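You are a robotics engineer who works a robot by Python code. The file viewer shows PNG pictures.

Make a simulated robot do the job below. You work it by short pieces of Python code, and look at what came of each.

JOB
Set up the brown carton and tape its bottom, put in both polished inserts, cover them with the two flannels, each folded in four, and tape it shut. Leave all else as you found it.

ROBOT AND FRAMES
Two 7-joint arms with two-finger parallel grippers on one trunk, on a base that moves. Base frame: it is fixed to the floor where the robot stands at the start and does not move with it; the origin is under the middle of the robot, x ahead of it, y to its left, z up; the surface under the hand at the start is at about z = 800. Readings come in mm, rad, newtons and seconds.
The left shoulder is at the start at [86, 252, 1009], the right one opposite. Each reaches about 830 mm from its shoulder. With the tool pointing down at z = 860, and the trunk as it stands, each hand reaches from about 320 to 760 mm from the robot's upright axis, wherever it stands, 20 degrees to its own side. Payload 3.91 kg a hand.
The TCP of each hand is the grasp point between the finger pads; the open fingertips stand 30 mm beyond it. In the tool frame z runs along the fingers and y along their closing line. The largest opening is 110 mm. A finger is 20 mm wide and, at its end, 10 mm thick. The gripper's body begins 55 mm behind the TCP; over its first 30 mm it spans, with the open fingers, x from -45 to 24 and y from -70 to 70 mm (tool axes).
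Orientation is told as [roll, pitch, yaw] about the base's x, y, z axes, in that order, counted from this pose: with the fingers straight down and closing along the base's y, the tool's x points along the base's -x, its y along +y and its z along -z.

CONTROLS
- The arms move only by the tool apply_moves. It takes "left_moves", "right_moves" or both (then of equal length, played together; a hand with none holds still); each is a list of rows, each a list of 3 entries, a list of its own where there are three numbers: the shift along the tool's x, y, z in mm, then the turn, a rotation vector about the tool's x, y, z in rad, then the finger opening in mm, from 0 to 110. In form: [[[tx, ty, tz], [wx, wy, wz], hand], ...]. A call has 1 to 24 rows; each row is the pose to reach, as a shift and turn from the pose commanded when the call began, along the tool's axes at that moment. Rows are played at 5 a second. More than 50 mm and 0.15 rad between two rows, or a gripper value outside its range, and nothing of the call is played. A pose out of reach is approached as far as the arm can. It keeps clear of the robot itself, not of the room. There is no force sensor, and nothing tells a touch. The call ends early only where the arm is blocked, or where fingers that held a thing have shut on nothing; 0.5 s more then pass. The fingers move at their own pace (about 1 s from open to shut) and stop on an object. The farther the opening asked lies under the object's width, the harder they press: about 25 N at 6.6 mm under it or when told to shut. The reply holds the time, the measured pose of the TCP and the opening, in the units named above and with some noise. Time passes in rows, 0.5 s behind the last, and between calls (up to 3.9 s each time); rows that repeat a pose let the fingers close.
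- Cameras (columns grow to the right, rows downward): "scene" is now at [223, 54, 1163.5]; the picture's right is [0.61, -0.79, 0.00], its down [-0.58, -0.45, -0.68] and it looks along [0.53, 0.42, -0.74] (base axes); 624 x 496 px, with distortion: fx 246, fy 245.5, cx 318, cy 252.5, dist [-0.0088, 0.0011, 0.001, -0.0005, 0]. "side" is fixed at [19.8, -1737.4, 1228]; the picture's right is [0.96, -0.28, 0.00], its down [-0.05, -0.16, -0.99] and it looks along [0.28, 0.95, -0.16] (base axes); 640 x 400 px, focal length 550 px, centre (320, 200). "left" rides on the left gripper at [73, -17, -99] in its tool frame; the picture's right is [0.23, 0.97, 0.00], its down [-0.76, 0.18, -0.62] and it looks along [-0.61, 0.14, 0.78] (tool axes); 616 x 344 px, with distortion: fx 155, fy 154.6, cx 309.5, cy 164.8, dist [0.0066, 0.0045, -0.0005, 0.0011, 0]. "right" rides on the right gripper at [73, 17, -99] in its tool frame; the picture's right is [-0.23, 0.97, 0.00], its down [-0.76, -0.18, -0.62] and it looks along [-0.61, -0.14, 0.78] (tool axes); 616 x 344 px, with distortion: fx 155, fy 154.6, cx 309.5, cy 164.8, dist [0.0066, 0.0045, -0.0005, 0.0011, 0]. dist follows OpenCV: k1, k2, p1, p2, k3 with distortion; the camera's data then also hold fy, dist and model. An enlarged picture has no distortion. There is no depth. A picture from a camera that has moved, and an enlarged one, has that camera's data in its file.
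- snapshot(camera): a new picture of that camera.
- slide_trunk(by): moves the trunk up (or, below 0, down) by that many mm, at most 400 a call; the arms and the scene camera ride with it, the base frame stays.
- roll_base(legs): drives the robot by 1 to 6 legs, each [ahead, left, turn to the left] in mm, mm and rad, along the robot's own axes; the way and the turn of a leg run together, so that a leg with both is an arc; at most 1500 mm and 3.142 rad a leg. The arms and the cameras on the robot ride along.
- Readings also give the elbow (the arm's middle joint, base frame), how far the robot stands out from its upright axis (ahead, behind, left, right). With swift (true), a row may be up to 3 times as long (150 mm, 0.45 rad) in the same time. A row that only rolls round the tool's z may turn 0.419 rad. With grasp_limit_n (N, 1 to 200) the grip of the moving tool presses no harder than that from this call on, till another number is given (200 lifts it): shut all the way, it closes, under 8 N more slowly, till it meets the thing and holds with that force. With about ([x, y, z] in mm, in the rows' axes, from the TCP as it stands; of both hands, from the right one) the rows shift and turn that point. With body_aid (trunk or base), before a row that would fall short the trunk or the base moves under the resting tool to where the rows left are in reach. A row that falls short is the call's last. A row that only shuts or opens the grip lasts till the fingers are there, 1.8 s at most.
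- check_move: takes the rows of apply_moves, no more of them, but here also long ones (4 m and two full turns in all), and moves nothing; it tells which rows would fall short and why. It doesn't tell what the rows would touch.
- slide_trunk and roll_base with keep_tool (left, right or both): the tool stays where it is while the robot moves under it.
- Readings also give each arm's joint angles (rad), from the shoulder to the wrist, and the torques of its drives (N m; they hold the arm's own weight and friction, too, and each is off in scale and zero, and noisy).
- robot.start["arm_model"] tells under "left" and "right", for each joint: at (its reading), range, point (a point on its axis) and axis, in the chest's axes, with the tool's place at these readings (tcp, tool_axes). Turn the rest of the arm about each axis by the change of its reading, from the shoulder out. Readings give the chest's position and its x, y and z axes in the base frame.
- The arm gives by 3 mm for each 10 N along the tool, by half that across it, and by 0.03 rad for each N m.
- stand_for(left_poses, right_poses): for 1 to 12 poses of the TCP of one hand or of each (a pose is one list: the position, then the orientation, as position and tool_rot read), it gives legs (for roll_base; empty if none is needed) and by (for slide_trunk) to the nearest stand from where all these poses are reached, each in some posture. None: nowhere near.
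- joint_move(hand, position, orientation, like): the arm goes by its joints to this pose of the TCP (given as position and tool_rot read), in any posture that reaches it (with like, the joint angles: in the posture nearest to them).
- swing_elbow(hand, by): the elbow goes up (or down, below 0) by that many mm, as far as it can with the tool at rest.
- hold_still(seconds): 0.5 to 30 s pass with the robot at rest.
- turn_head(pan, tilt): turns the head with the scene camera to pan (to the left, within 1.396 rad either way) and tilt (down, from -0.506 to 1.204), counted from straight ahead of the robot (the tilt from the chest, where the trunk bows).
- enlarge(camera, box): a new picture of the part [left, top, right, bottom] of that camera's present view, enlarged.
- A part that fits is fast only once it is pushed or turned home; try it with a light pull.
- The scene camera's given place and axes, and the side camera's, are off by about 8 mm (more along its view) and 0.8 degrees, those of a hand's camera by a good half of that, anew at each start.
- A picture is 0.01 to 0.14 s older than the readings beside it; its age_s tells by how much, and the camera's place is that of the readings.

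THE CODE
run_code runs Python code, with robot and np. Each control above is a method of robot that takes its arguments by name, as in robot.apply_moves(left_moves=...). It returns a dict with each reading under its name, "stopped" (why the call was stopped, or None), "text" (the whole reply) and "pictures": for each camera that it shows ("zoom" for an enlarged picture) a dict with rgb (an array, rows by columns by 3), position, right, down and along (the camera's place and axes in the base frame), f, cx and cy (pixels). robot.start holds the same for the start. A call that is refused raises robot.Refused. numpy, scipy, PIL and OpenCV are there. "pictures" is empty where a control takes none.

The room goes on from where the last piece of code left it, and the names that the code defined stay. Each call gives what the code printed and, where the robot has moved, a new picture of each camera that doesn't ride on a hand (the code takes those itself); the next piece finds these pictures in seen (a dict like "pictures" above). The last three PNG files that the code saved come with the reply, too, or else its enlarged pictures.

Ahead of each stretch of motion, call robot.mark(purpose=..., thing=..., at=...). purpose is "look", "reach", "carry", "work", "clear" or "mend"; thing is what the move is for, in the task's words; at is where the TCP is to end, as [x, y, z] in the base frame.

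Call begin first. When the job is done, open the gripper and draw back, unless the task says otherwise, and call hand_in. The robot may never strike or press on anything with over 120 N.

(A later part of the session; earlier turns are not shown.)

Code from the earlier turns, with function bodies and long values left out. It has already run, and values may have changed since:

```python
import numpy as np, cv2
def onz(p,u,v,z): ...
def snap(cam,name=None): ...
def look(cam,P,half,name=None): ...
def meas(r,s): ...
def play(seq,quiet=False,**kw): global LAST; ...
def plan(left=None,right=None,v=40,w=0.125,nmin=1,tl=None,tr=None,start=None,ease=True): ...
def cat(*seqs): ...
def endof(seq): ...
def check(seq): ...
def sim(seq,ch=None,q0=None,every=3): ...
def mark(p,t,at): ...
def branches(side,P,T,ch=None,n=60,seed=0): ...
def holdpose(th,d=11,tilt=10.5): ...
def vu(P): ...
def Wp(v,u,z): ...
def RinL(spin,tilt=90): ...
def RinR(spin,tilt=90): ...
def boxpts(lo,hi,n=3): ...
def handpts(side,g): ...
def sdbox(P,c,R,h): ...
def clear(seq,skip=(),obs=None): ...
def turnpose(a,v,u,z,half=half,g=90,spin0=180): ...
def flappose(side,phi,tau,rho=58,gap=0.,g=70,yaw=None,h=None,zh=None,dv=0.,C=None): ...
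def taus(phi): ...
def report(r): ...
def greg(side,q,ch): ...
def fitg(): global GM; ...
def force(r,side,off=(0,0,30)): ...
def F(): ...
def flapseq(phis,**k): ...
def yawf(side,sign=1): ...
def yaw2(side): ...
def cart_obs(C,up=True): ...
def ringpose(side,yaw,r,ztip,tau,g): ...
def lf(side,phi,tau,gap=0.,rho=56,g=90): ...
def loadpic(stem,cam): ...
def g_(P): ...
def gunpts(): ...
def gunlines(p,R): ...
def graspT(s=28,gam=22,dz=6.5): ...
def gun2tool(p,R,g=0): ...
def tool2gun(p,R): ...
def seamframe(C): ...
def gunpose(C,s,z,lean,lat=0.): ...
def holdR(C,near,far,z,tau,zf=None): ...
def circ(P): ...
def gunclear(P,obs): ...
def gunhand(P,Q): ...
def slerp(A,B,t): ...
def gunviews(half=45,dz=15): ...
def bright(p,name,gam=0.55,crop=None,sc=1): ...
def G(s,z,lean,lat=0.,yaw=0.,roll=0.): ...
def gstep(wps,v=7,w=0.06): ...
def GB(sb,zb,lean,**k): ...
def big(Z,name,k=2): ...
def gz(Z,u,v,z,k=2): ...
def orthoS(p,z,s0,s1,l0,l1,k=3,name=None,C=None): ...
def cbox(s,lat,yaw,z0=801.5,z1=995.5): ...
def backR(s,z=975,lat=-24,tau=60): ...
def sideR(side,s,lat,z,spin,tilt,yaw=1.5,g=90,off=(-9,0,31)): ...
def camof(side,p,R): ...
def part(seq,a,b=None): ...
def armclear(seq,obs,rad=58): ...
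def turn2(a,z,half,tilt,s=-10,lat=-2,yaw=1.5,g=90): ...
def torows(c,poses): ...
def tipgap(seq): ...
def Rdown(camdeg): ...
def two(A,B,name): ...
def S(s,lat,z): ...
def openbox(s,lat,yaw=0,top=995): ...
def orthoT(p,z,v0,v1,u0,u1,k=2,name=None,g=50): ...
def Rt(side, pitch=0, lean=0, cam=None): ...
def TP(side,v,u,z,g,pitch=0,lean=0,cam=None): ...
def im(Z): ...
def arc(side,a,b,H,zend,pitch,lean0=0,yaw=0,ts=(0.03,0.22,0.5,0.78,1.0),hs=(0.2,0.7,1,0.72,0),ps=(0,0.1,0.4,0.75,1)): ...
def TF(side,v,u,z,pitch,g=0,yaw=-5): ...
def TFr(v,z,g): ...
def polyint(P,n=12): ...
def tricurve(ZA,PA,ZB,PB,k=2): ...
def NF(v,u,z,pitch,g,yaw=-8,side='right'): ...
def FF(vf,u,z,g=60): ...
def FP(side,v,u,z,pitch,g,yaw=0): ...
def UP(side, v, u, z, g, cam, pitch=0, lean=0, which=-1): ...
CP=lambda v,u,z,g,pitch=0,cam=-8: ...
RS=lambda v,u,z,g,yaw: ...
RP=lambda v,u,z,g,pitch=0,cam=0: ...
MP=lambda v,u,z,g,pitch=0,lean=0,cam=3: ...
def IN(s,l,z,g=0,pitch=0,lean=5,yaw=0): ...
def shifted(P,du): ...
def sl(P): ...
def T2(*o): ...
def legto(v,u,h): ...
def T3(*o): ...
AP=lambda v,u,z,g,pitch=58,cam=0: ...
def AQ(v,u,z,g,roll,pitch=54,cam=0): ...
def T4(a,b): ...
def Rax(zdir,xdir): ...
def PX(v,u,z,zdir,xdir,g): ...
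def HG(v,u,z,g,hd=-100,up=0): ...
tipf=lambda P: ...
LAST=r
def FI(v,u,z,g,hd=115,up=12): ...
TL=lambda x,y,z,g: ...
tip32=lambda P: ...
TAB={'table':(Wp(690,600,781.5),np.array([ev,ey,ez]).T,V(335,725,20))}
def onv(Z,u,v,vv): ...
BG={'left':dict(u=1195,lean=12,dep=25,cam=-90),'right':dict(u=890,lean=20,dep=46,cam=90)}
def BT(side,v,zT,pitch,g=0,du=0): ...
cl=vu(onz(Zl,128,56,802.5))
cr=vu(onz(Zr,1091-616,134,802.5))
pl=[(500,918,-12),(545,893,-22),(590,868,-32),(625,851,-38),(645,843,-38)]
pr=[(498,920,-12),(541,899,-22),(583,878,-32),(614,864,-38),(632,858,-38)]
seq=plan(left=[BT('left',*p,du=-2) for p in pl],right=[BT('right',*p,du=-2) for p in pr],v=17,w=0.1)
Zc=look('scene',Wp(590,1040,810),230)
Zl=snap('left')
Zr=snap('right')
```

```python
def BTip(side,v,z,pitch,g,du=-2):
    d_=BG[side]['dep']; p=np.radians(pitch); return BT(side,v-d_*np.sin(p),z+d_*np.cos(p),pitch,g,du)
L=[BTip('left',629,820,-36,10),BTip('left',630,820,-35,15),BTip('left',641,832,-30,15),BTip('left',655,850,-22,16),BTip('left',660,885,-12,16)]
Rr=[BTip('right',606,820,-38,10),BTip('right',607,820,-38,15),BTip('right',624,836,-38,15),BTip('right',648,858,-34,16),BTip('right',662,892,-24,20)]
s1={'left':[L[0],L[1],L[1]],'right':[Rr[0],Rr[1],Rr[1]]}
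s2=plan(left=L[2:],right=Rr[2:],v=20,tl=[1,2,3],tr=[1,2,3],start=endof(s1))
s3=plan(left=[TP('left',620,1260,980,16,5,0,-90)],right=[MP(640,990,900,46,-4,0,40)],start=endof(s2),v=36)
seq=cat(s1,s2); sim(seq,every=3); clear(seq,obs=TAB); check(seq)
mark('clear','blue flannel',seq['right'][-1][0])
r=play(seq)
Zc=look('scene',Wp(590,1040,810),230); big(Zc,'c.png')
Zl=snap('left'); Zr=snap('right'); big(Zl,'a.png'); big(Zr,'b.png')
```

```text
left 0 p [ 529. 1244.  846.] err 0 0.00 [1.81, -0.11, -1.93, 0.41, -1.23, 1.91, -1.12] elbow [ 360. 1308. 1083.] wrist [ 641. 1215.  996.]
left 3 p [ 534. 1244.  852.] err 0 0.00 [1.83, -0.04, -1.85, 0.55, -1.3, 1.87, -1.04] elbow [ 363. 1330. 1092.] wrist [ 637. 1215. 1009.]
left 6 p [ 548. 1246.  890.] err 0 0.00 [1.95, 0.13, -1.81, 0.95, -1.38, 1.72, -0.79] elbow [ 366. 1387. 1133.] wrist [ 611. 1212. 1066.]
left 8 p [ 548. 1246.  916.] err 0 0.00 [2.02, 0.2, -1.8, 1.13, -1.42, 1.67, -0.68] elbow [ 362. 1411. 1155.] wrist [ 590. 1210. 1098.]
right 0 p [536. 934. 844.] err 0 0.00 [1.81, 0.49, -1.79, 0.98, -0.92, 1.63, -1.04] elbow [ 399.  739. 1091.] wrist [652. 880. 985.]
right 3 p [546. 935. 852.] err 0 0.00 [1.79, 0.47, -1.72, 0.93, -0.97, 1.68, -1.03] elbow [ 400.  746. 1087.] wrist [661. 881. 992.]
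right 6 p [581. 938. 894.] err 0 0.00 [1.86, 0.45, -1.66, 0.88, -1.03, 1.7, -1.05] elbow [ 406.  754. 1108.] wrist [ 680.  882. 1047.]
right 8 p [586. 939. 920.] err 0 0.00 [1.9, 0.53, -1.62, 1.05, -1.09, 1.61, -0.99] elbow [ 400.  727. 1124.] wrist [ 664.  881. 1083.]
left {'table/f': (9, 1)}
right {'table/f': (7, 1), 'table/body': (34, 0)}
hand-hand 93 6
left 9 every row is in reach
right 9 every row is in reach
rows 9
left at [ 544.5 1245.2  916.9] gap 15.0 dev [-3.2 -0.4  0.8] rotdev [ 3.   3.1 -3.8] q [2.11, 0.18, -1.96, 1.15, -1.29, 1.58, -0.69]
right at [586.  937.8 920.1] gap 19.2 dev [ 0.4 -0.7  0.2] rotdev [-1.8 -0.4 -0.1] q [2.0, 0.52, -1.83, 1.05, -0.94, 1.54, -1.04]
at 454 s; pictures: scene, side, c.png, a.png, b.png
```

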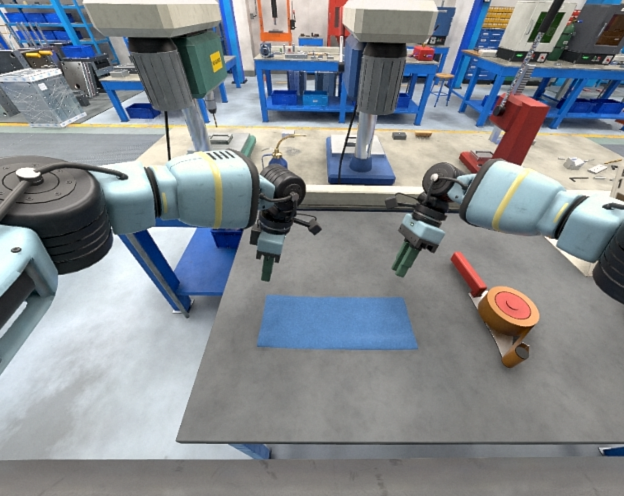

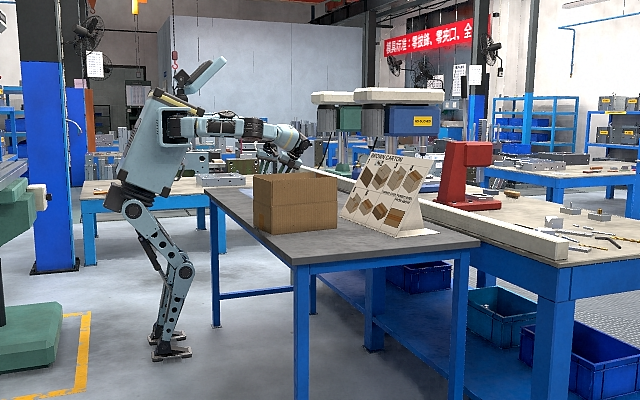

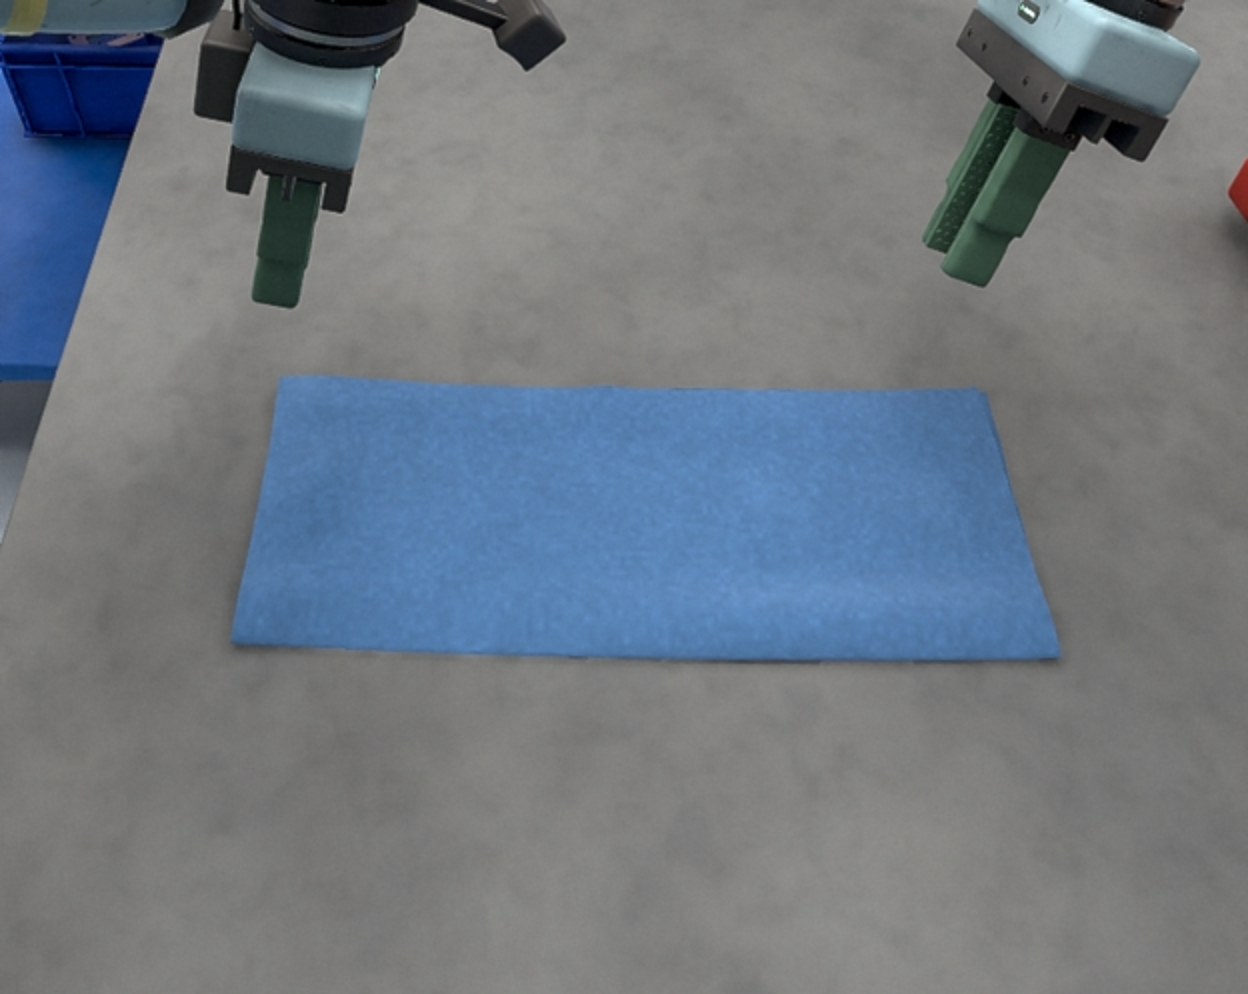

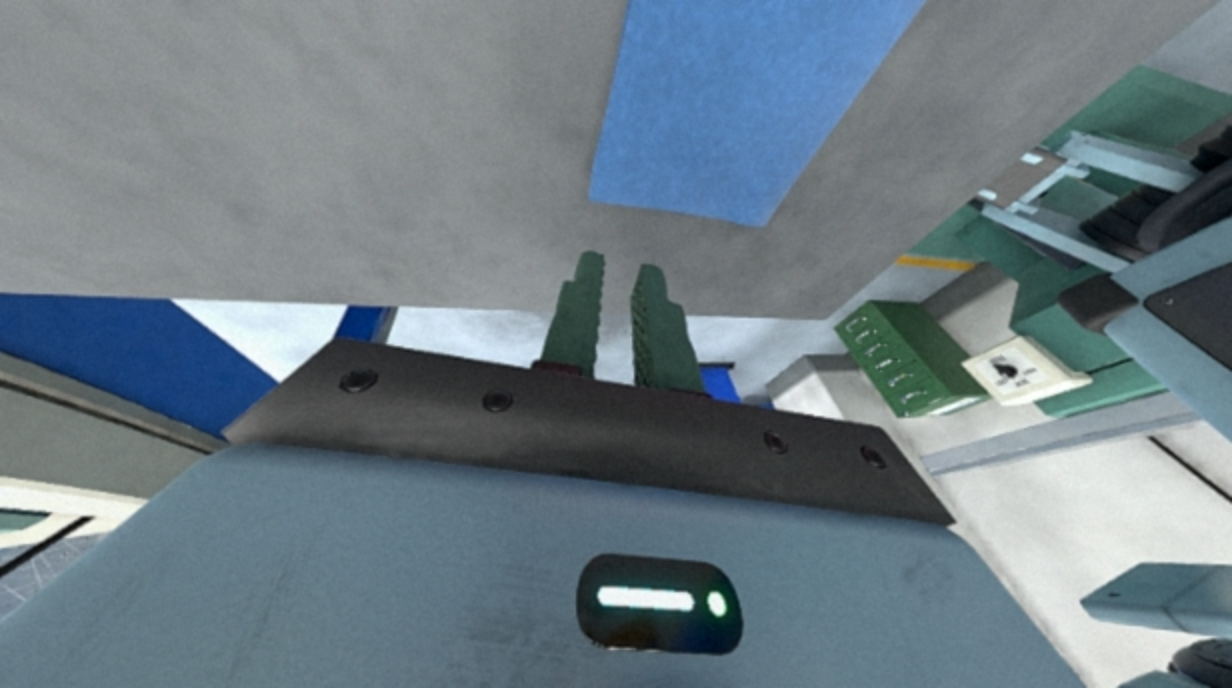

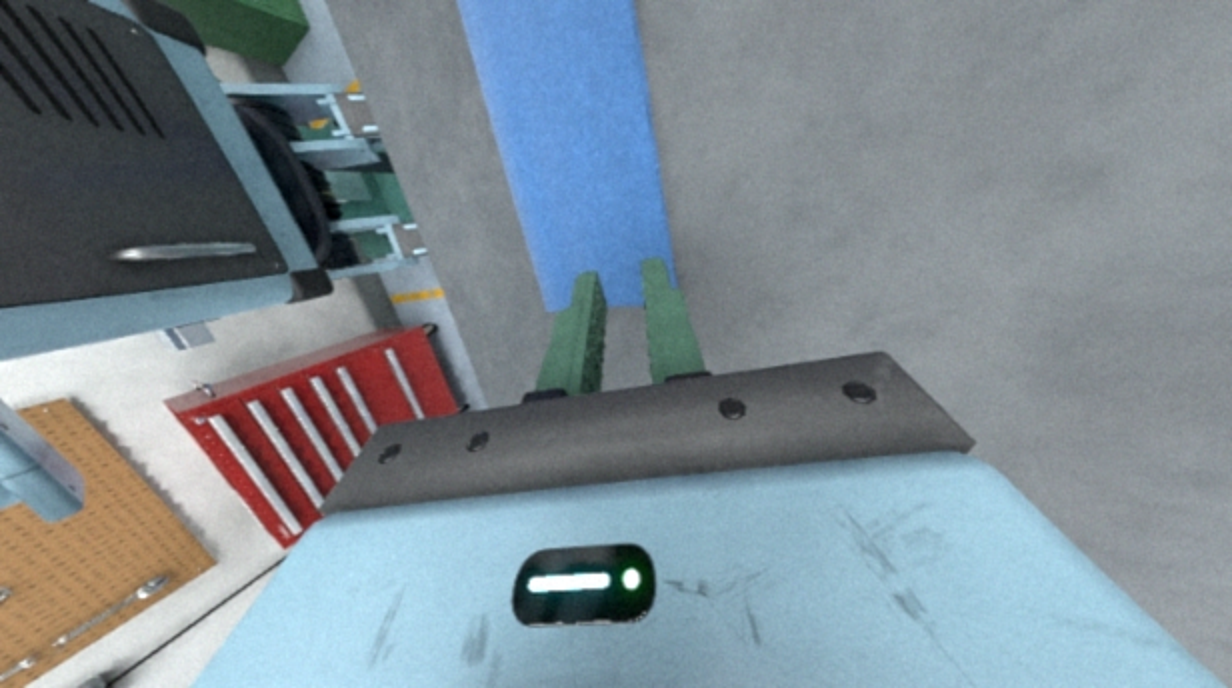

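```python
UM=1030.5
s1=plan(left=[TP('left',640,1235,940,16,-2,8,-90),TP('left',590,1290,1000,16,5,0,-90)],right=[MP(600,965,890,45,-12,8,45),MP(535,UM-3,845,58,0,0,3),MP(530,UM,822,58,0,0,0)],v=40,w=0.14)
s2=plan(right=[MP(530,UM,808,58,0,0,0),MP(530,UM,801,58,0,0,0)],v=8,start=endof(s1))
seq=cat(s1,s2); sim(seq,every=5); clear(seq,obs=TAB); check(seq)
mark('reach','blue flannel, middle of the fold',seq['right'][-1][0])
r=play(seq)
Zc=look('scene',Wp(540,1030,810),90); big(Zc,'c.png')
Zr=look('right',Wp(540,1030,805),70); big(Zr,'b.png')
print(F() if 0 else '')
```

```text
left 0 p [ 545. 1250.  923.] err 0 0.00 [2.11, 0.21, -1.93, 1.19, -1.32, 1.58, -0.66] elbow [ 361. 1416. 1180.] wrist [ 583. 1215. 1106.]
left 5 p [ 515. 1291.  977.] err 0 0.00 [2.19, 0.49, -1.8, 1.59, -1.45, 1.55, -0.5] elbow [ 325. 1501. 1204.] wrist [ 522. 1267. 1165.]
left 10 p [ 473. 1329. 1021.] err 0 0.00 [2.2, 0.74, -1.66, 1.87, -1.49, 1.57, -0.46] elbow [ 275. 1568. 1205.] wrist [ 462. 1323. 1210.]
left 15 p [ 458. 1341. 1032.] err 0 0.00 [2.17, 0.82, -1.57, 1.94, -1.5, 1.6, -0.45] elbow [ 258. 1586. 1196.] wrist [ 442. 1340. 1222.]
left 16 p [ 458. 1341. 1032.] err 0 0.00 [2.16, 0.82, -1.56, 1.94, -1.51, 1.61, -0.45] elbow [ 259. 1586. 1194.] wrist [ 442. 1340. 1222.]
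right 0 p [578. 947. 920.] err 0 0.00 [2.01, 0.53, -1.81, 1.13, -0.98, 1.5, -0.9] elbow [ 401.  725. 1149.] wrist [ 652.  894. 1087.]
right 5 p [ 510. 1015.  921.] err 0 0.00 [2.07, 0.52, -1.81, 1.58, -1.26, 1.35, 0.2] elbow [ 403.  730. 1167.] wrist [ 552.  994. 1106.]
right 10 p [ 443. 1068.  891.] err 0 0.00 [2.03, 0.4, -1.83, 1.86, -1.61, 1.32, 1.31] elbow [ 414.  769. 1157.] wrist [ 445. 1067. 1081.]
right 15 p [ 427. 1077.  836.] err 0 0.00 [1.88, 0.36, -1.82, 1.84, -1.77, 1.32, 1.52] elbow [ 412.  780. 1108.] wrist [ 427. 1077. 1026.]
right 16 p [ 427. 1077.  834.] err 0 0.00 [1.87, 0.36, -1.81, 1.84, -1.78, 1.33, 1.52] elbow [ 412.  780. 1104.] wrist [ 427. 1077. 1024.]
left {}
right {'table/f': (2, 16)}
hand-hand 78 3
left 17 every row is in reach
right 17 every row is in reach
rows 17
left at [ 456.5 1340.5 1033. ] gap 15.0 dev [-2.  -0.6  0.6] rotdev [ 1.8  2.4 -3.5] q [2.42, 0.79, -1.89, 1.95, -1.39, 1.41, -0.47]
right at [ 427.7 1076.3  833.5] gap 57.0 dev [ 0.8 -1.   0. ] rotdev [ 2.   0.2 -0.1] q [2.21, 0.2, -2.24, 1.83, -1.51, 0.92, 1.55]
at 458 s; pictures: scene, side, c.png, b.png
```

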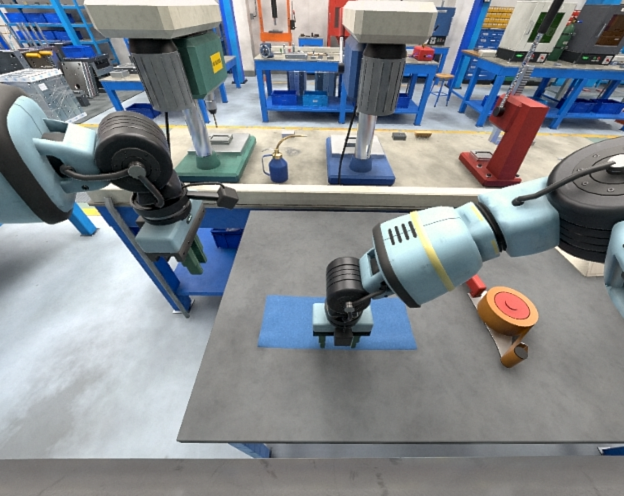

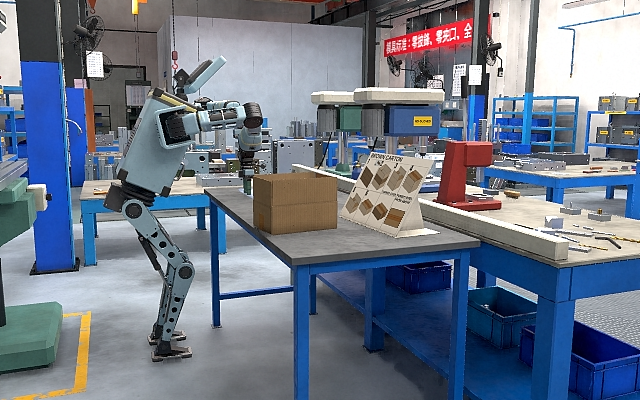

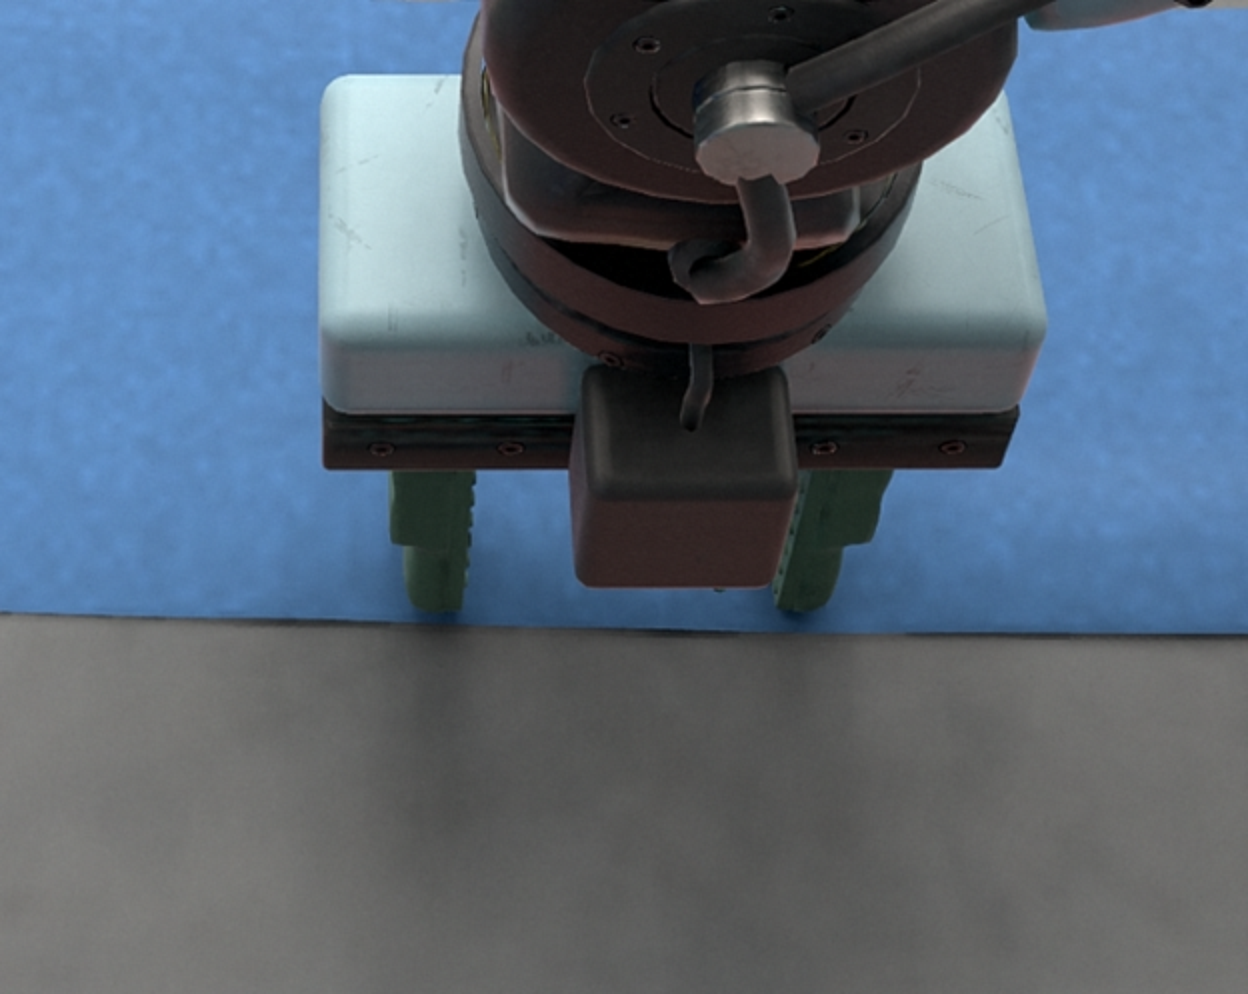

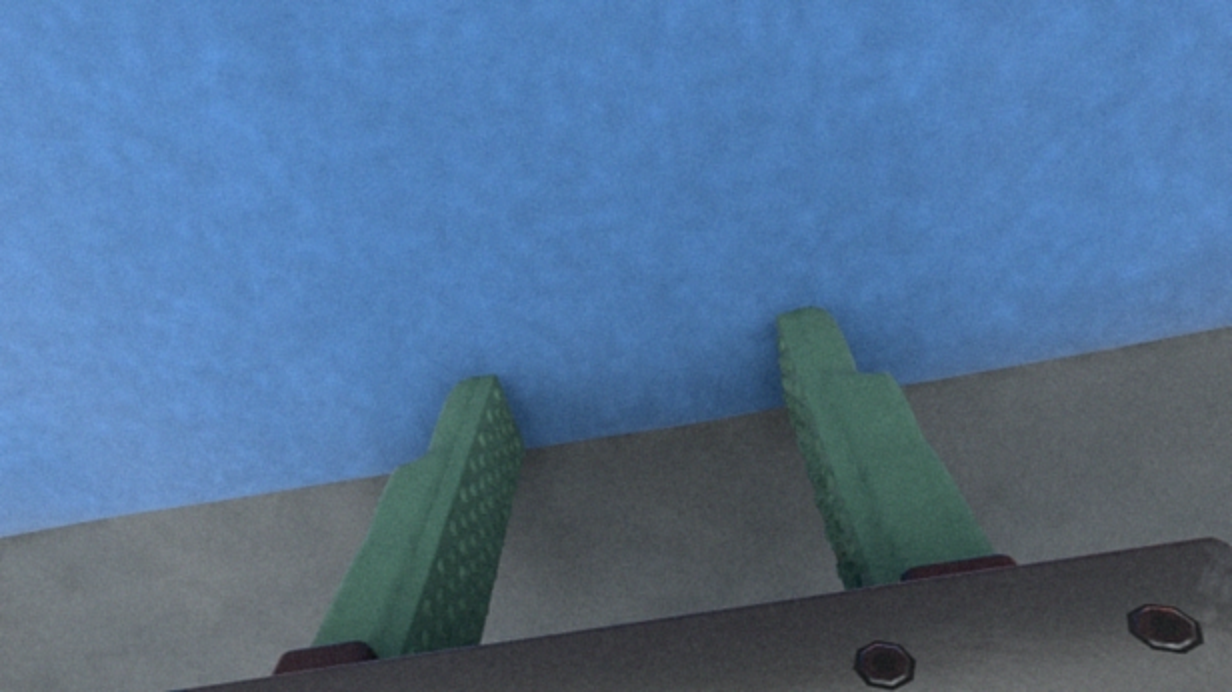

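```python
rows=[MP(529,UM,799.6,58,0,0,0)]+[MP(529,UM,799.6,g,0,0,0) for g in range(54,9,-4)]
mark('work','blue flannel',rows[-1][0])
r=play({'right':rows})
Zc=look('scene',Wp(590,1030,810),200); big(Zc,'c.png')
Zr=snap('right'); big(Zr,'b.png')
Zl=look('left',Wp(590,1030,805),130); big(Zl,'a.png')
```

```text
rows 13
left at [ 456.3 1340.5 1033.1] gap 15.0 dev [-2.2 -0.6  0.7] rotdev [ 1.8  2.4 -3.5] q [2.42, 0.79, -1.89, 1.95, -1.38, 1.41, -0.47]
right at [ 425.9 1076.4  833.6] gap 8.0 dev [-0.  -0.8  1.5] rotdev [ 2.3 -2.8  2.9] q [2.21, 0.2, -2.24, 1.84, -1.52, 0.92, 1.56]
at 468 s; pictures: scene, side, c.png, b.png, a.png
```

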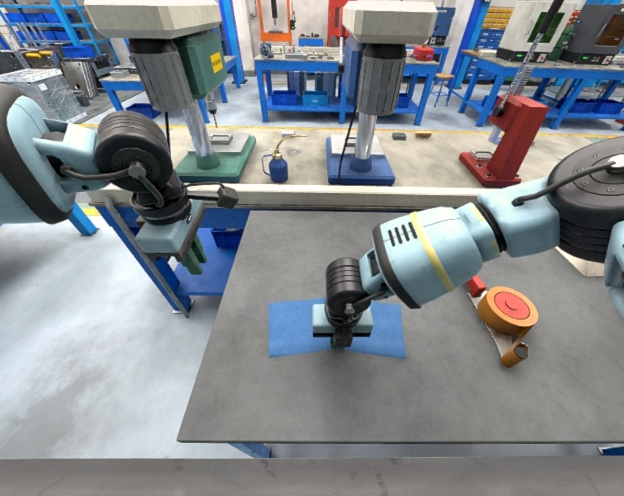

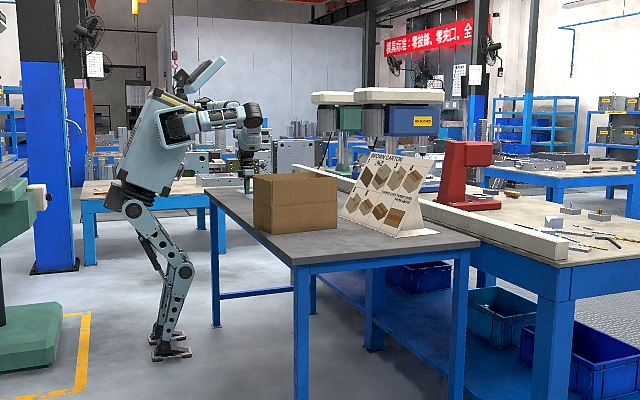

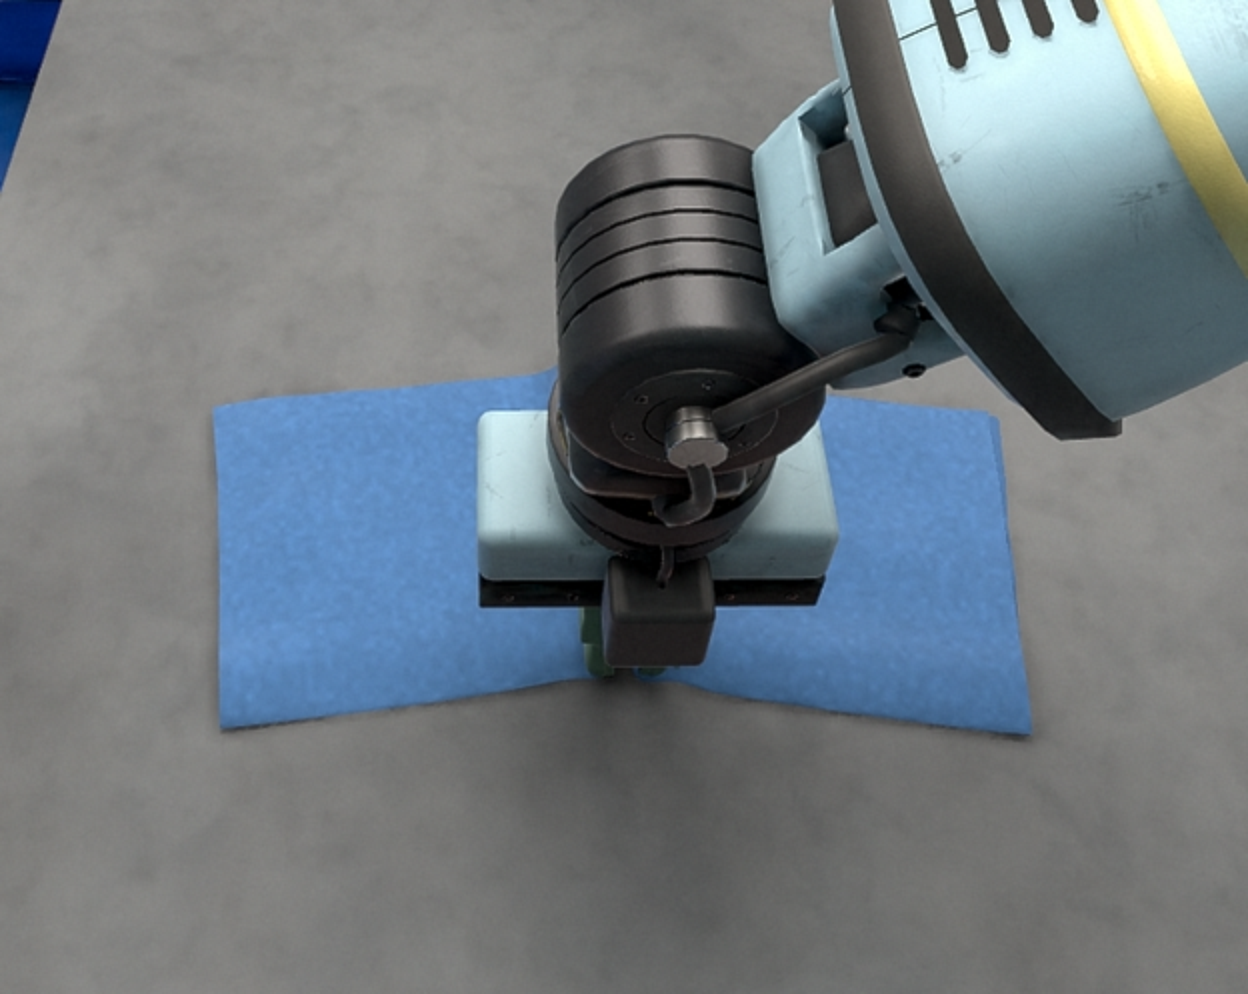

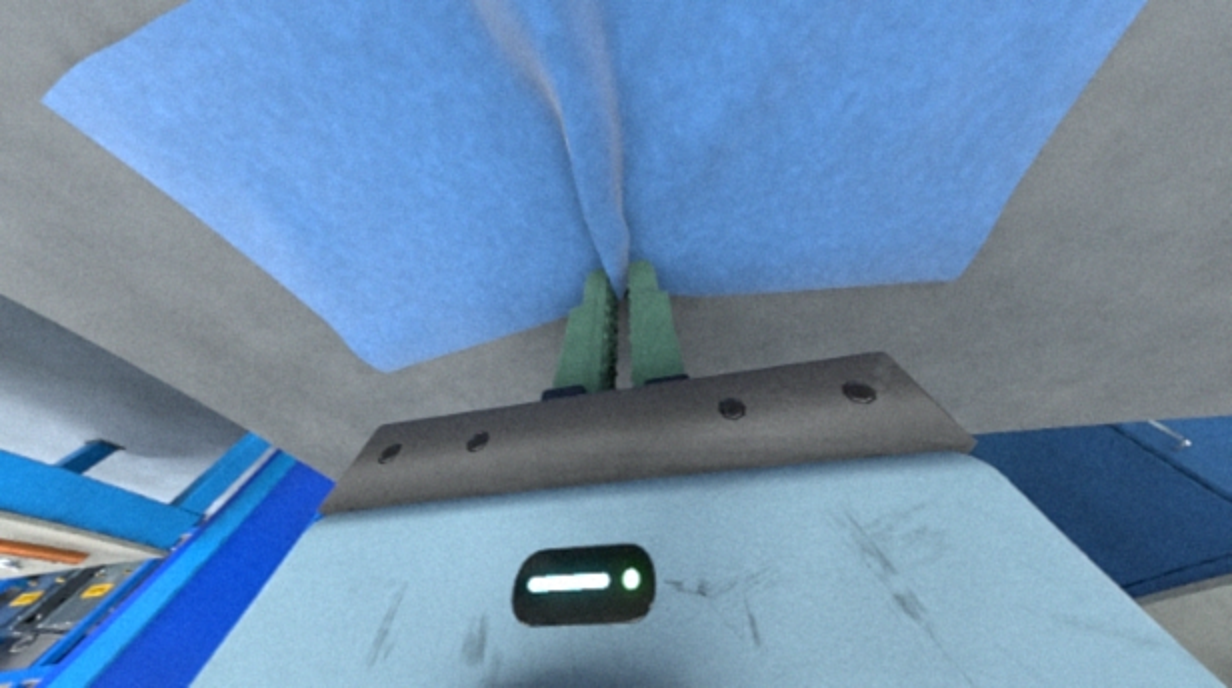

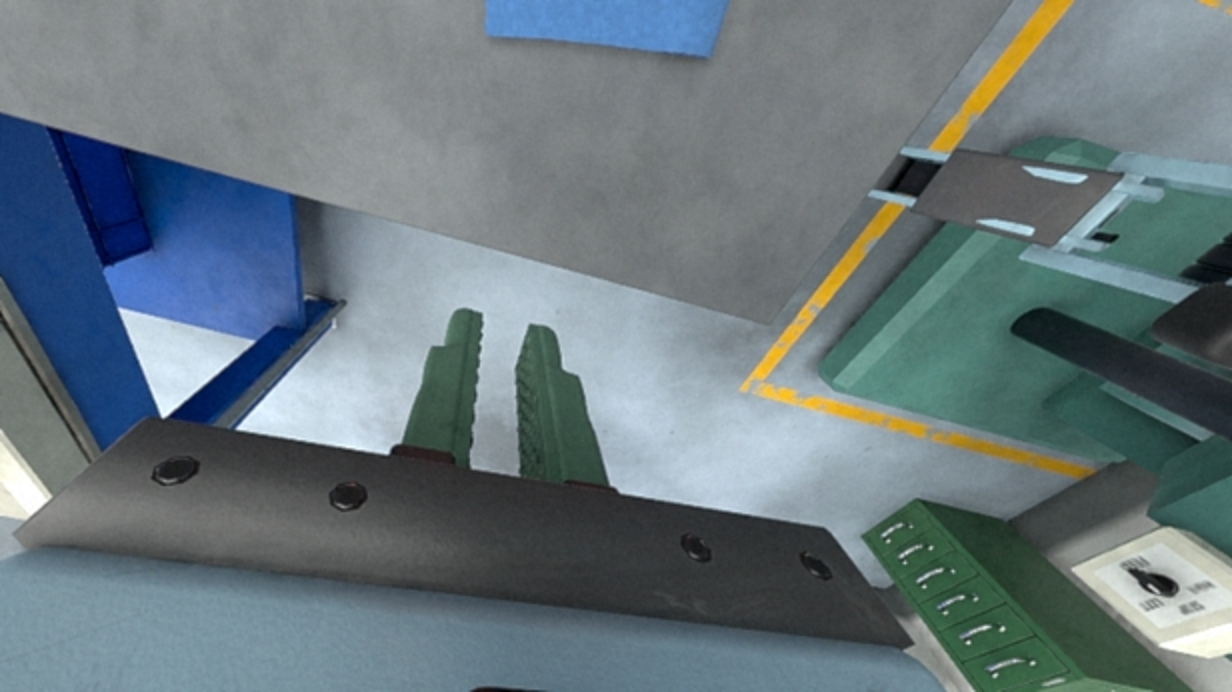

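```python
rows=[MP(529,UM,805,10,0,0,0),MP(529,UM,810,18,0,0,0),MP(532,UM,818,40,0,0,0),MP(550,UM,824,56,0,0,0),MP(575,UM,822,56,0,0,0),MP(587,UM,814,56,0,0,0),MP(588,UM,806,56,0,0,0),MP(588,UM,801,56,0,0,0)]
mark('reach','blue flannel, middle',rows[-1][0])
r=play({'right':rows})
Zc=look('scene',Wp(590,1030,810),200); big(Zc,'c.png')
Zr=snap('right'); big(Zr,'b.png')
orthoT(Zc,804,450,720,820,1250,2.4,'a.png')
```

```text
rows 8
left at [ 456.4 1340.5 1033.2] gap 15.0 dev [-2.1 -0.6  0.8] rotdev [ 1.8  2.4 -3.5] q [2.42, 0.79, -1.89, 1.95, -1.39, 1.41, -0.47]
right at [ 484.5 1081.6  834. ] gap 56.0 dev [-0.1 -1.4  0.5] rotdev [0.  0.  1.9] q [2.16, 0.2, -2.19, 1.62, -1.42, 0.98, 1.33]
at 470 s; pictures: scene, side, c.png, b.png, a.png
```

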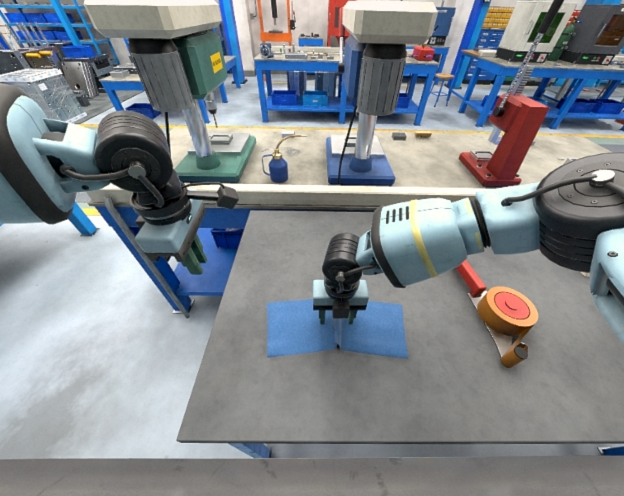

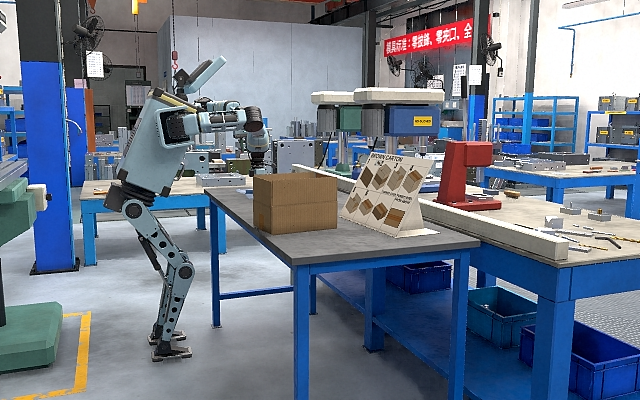

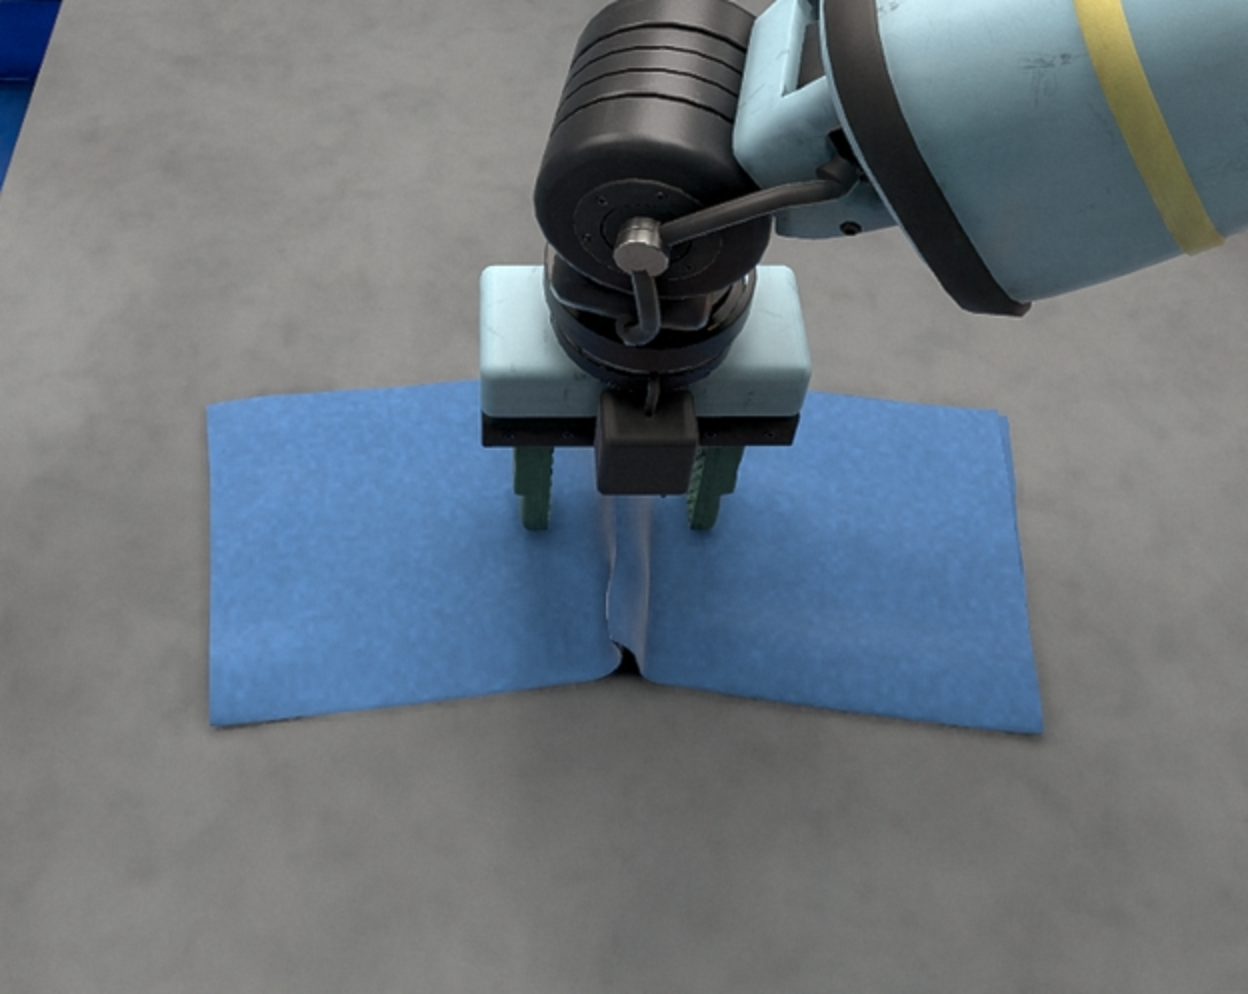

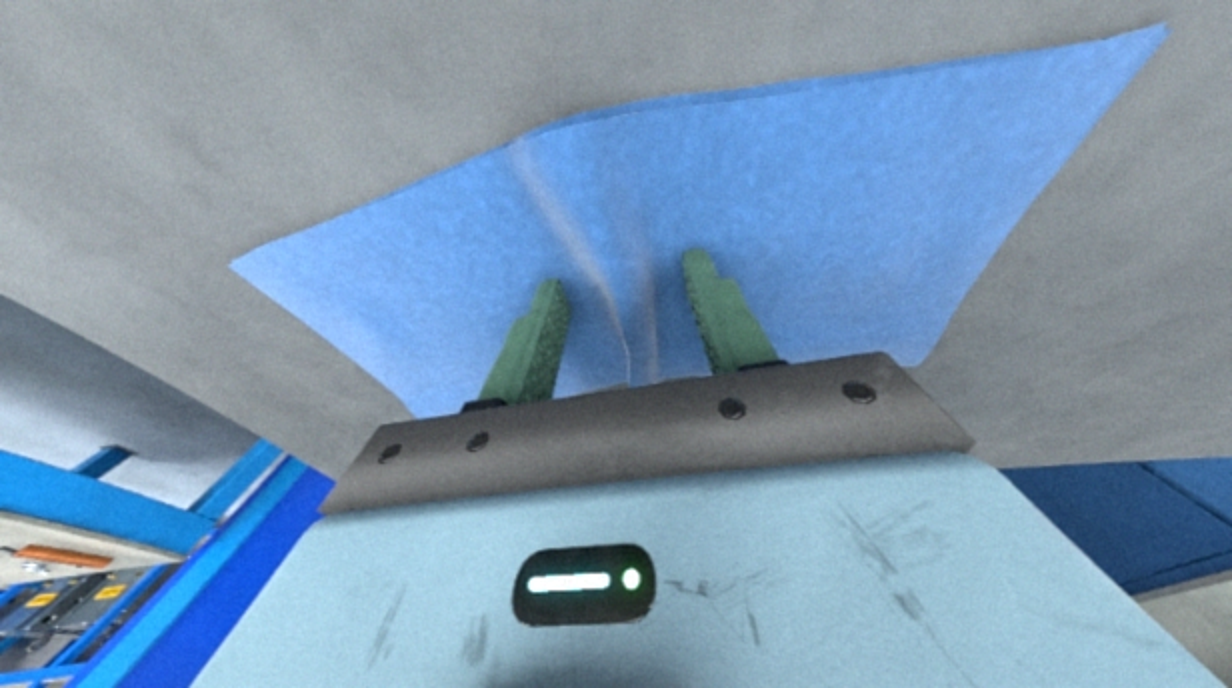

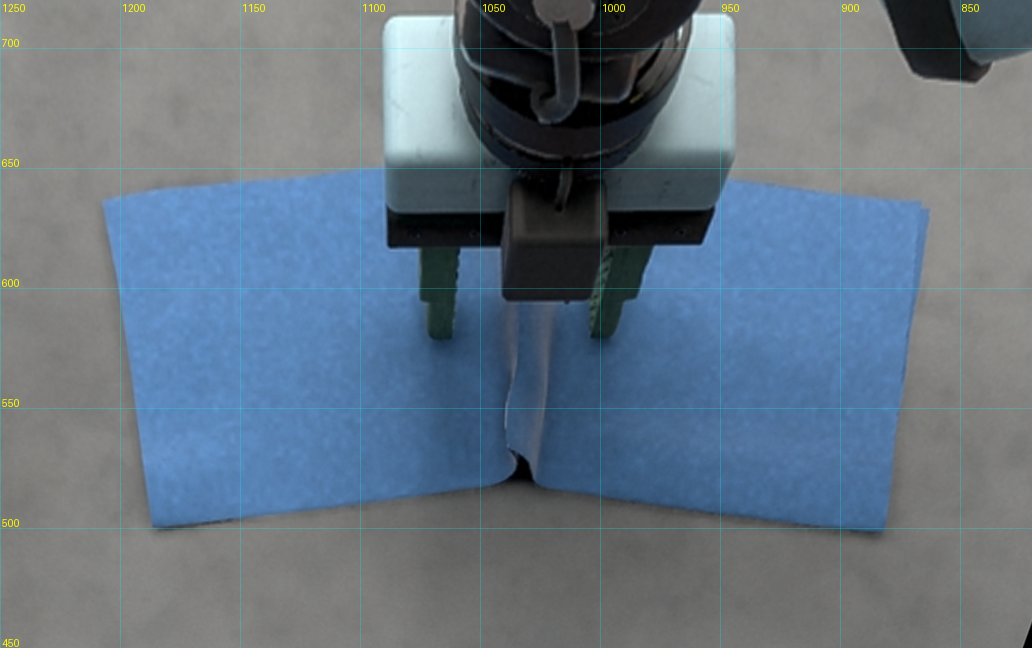

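```python
P=MP(588,UM+1,799.6,56,0,0,0)
mark('work','blue flannel',P[0])
r=play({'right':[P,[P[0],P[1],30],[P[0],P[1],0],[P[0],P[1],0]]})
Zc=look('scene',Wp(590,1030,810),200); big(Zc,'c.png')
Zr=snap('right'); big(Zr,'b.png')
```

```text
rows 4
left at [ 456.2 1340.6 1033.2] gap 15.0 dev [-2.3 -0.5  0.8] rotdev [ 1.8  2.4 -3.5] q [2.42, 0.79, -1.89, 1.95, -1.38, 1.42, -0.47]
right at [ 485.2 1083.8  833.7] gap 4.0 dev [ 0.7 -0.2  1.6] rotdev [-1.8 -2.2  1.9] q [2.17, 0.18, -2.21, 1.61, -1.4, 0.97, 1.33]
at 474 s; pictures: scene, side, c.png, b.png
```

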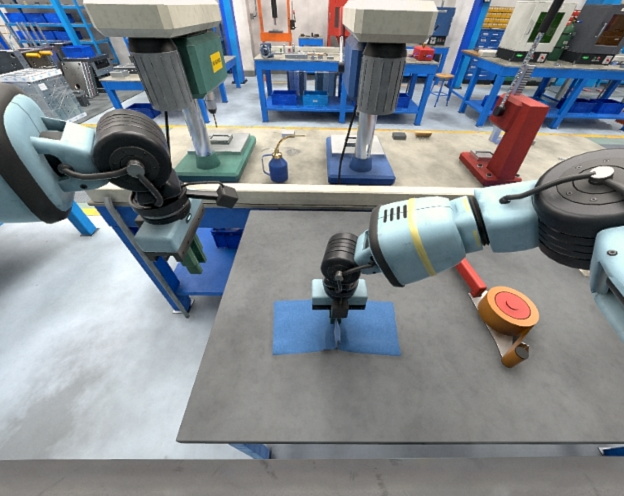

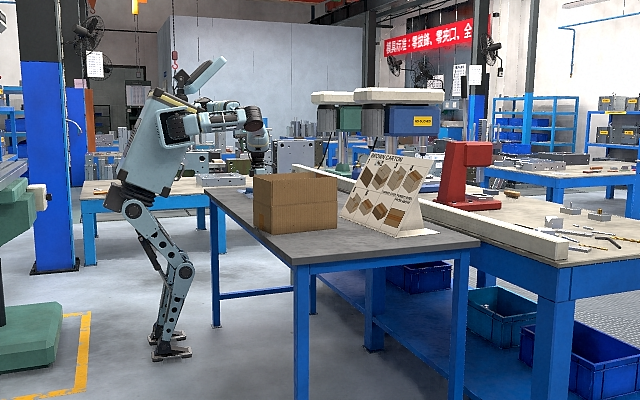

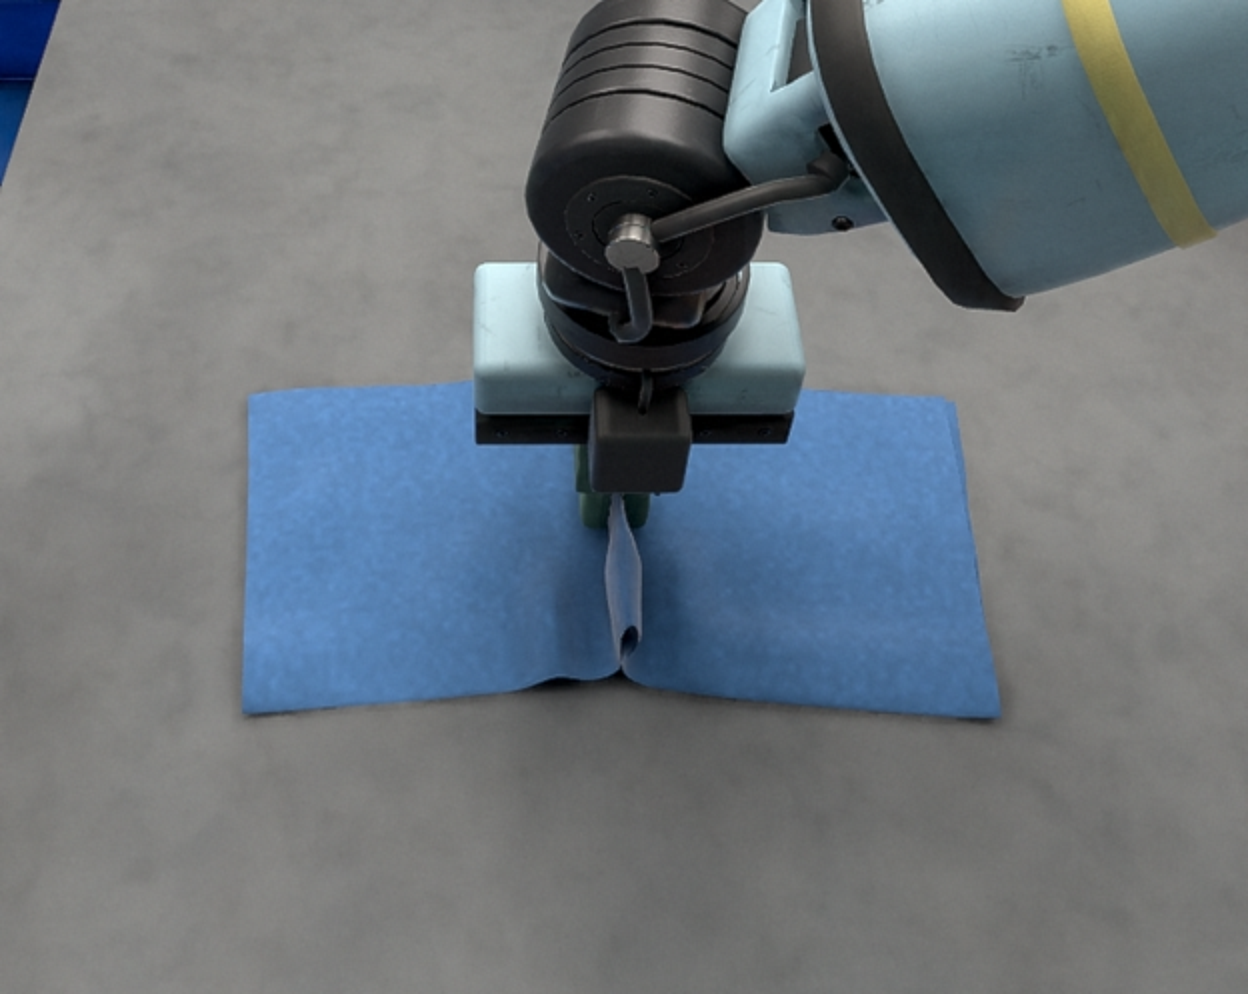

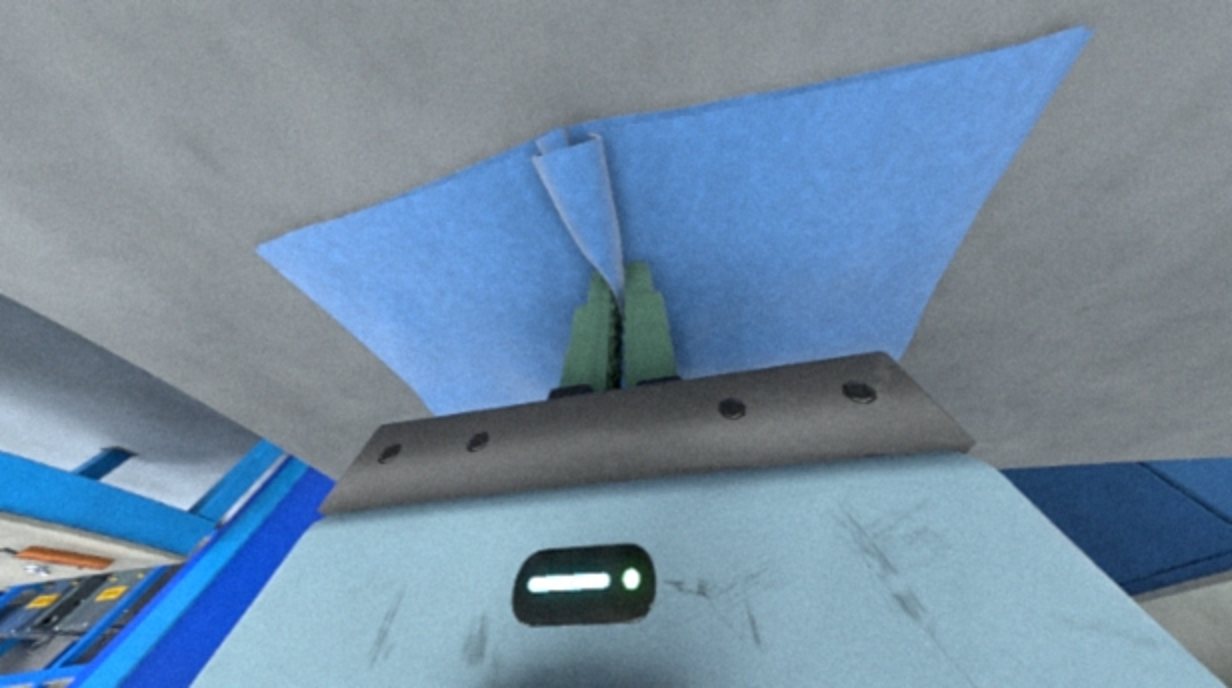

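```python
seq=plan(right=[MP(588,UM+1,830,0,0,0,0),MP(588,UM+1,890,0,0,0,0)],v=20)
mark('carry','blue flannel',IN(-68,-11,860)[0])
r=play(seq)
Zc=look('scene',Wp(590,1030,840),160); big(Zc,'c.png')
Zr=snap('right'); big(Zr,'b.png')
```

```text
rows 6
left at [ 456.5 1340.6 1033. ] gap 15.0 dev [-2.  -0.5  0.6] rotdev [ 1.7  3.4 -3.5] q [2.42, 0.79, -1.89, 1.95, -1.38, 1.42, -0.47]
right at [ 484.9 1082.7  922.4] gap 4.5 dev [ 0.4 -1.3 -0.1] rotdev [ 4.2 -1.6 -0.1] q [2.32, 0.25, -2.1, 1.7, -1.29, 1.1, 1.3]
at 476 s; pictures: scene, side, c.png, b.png
```

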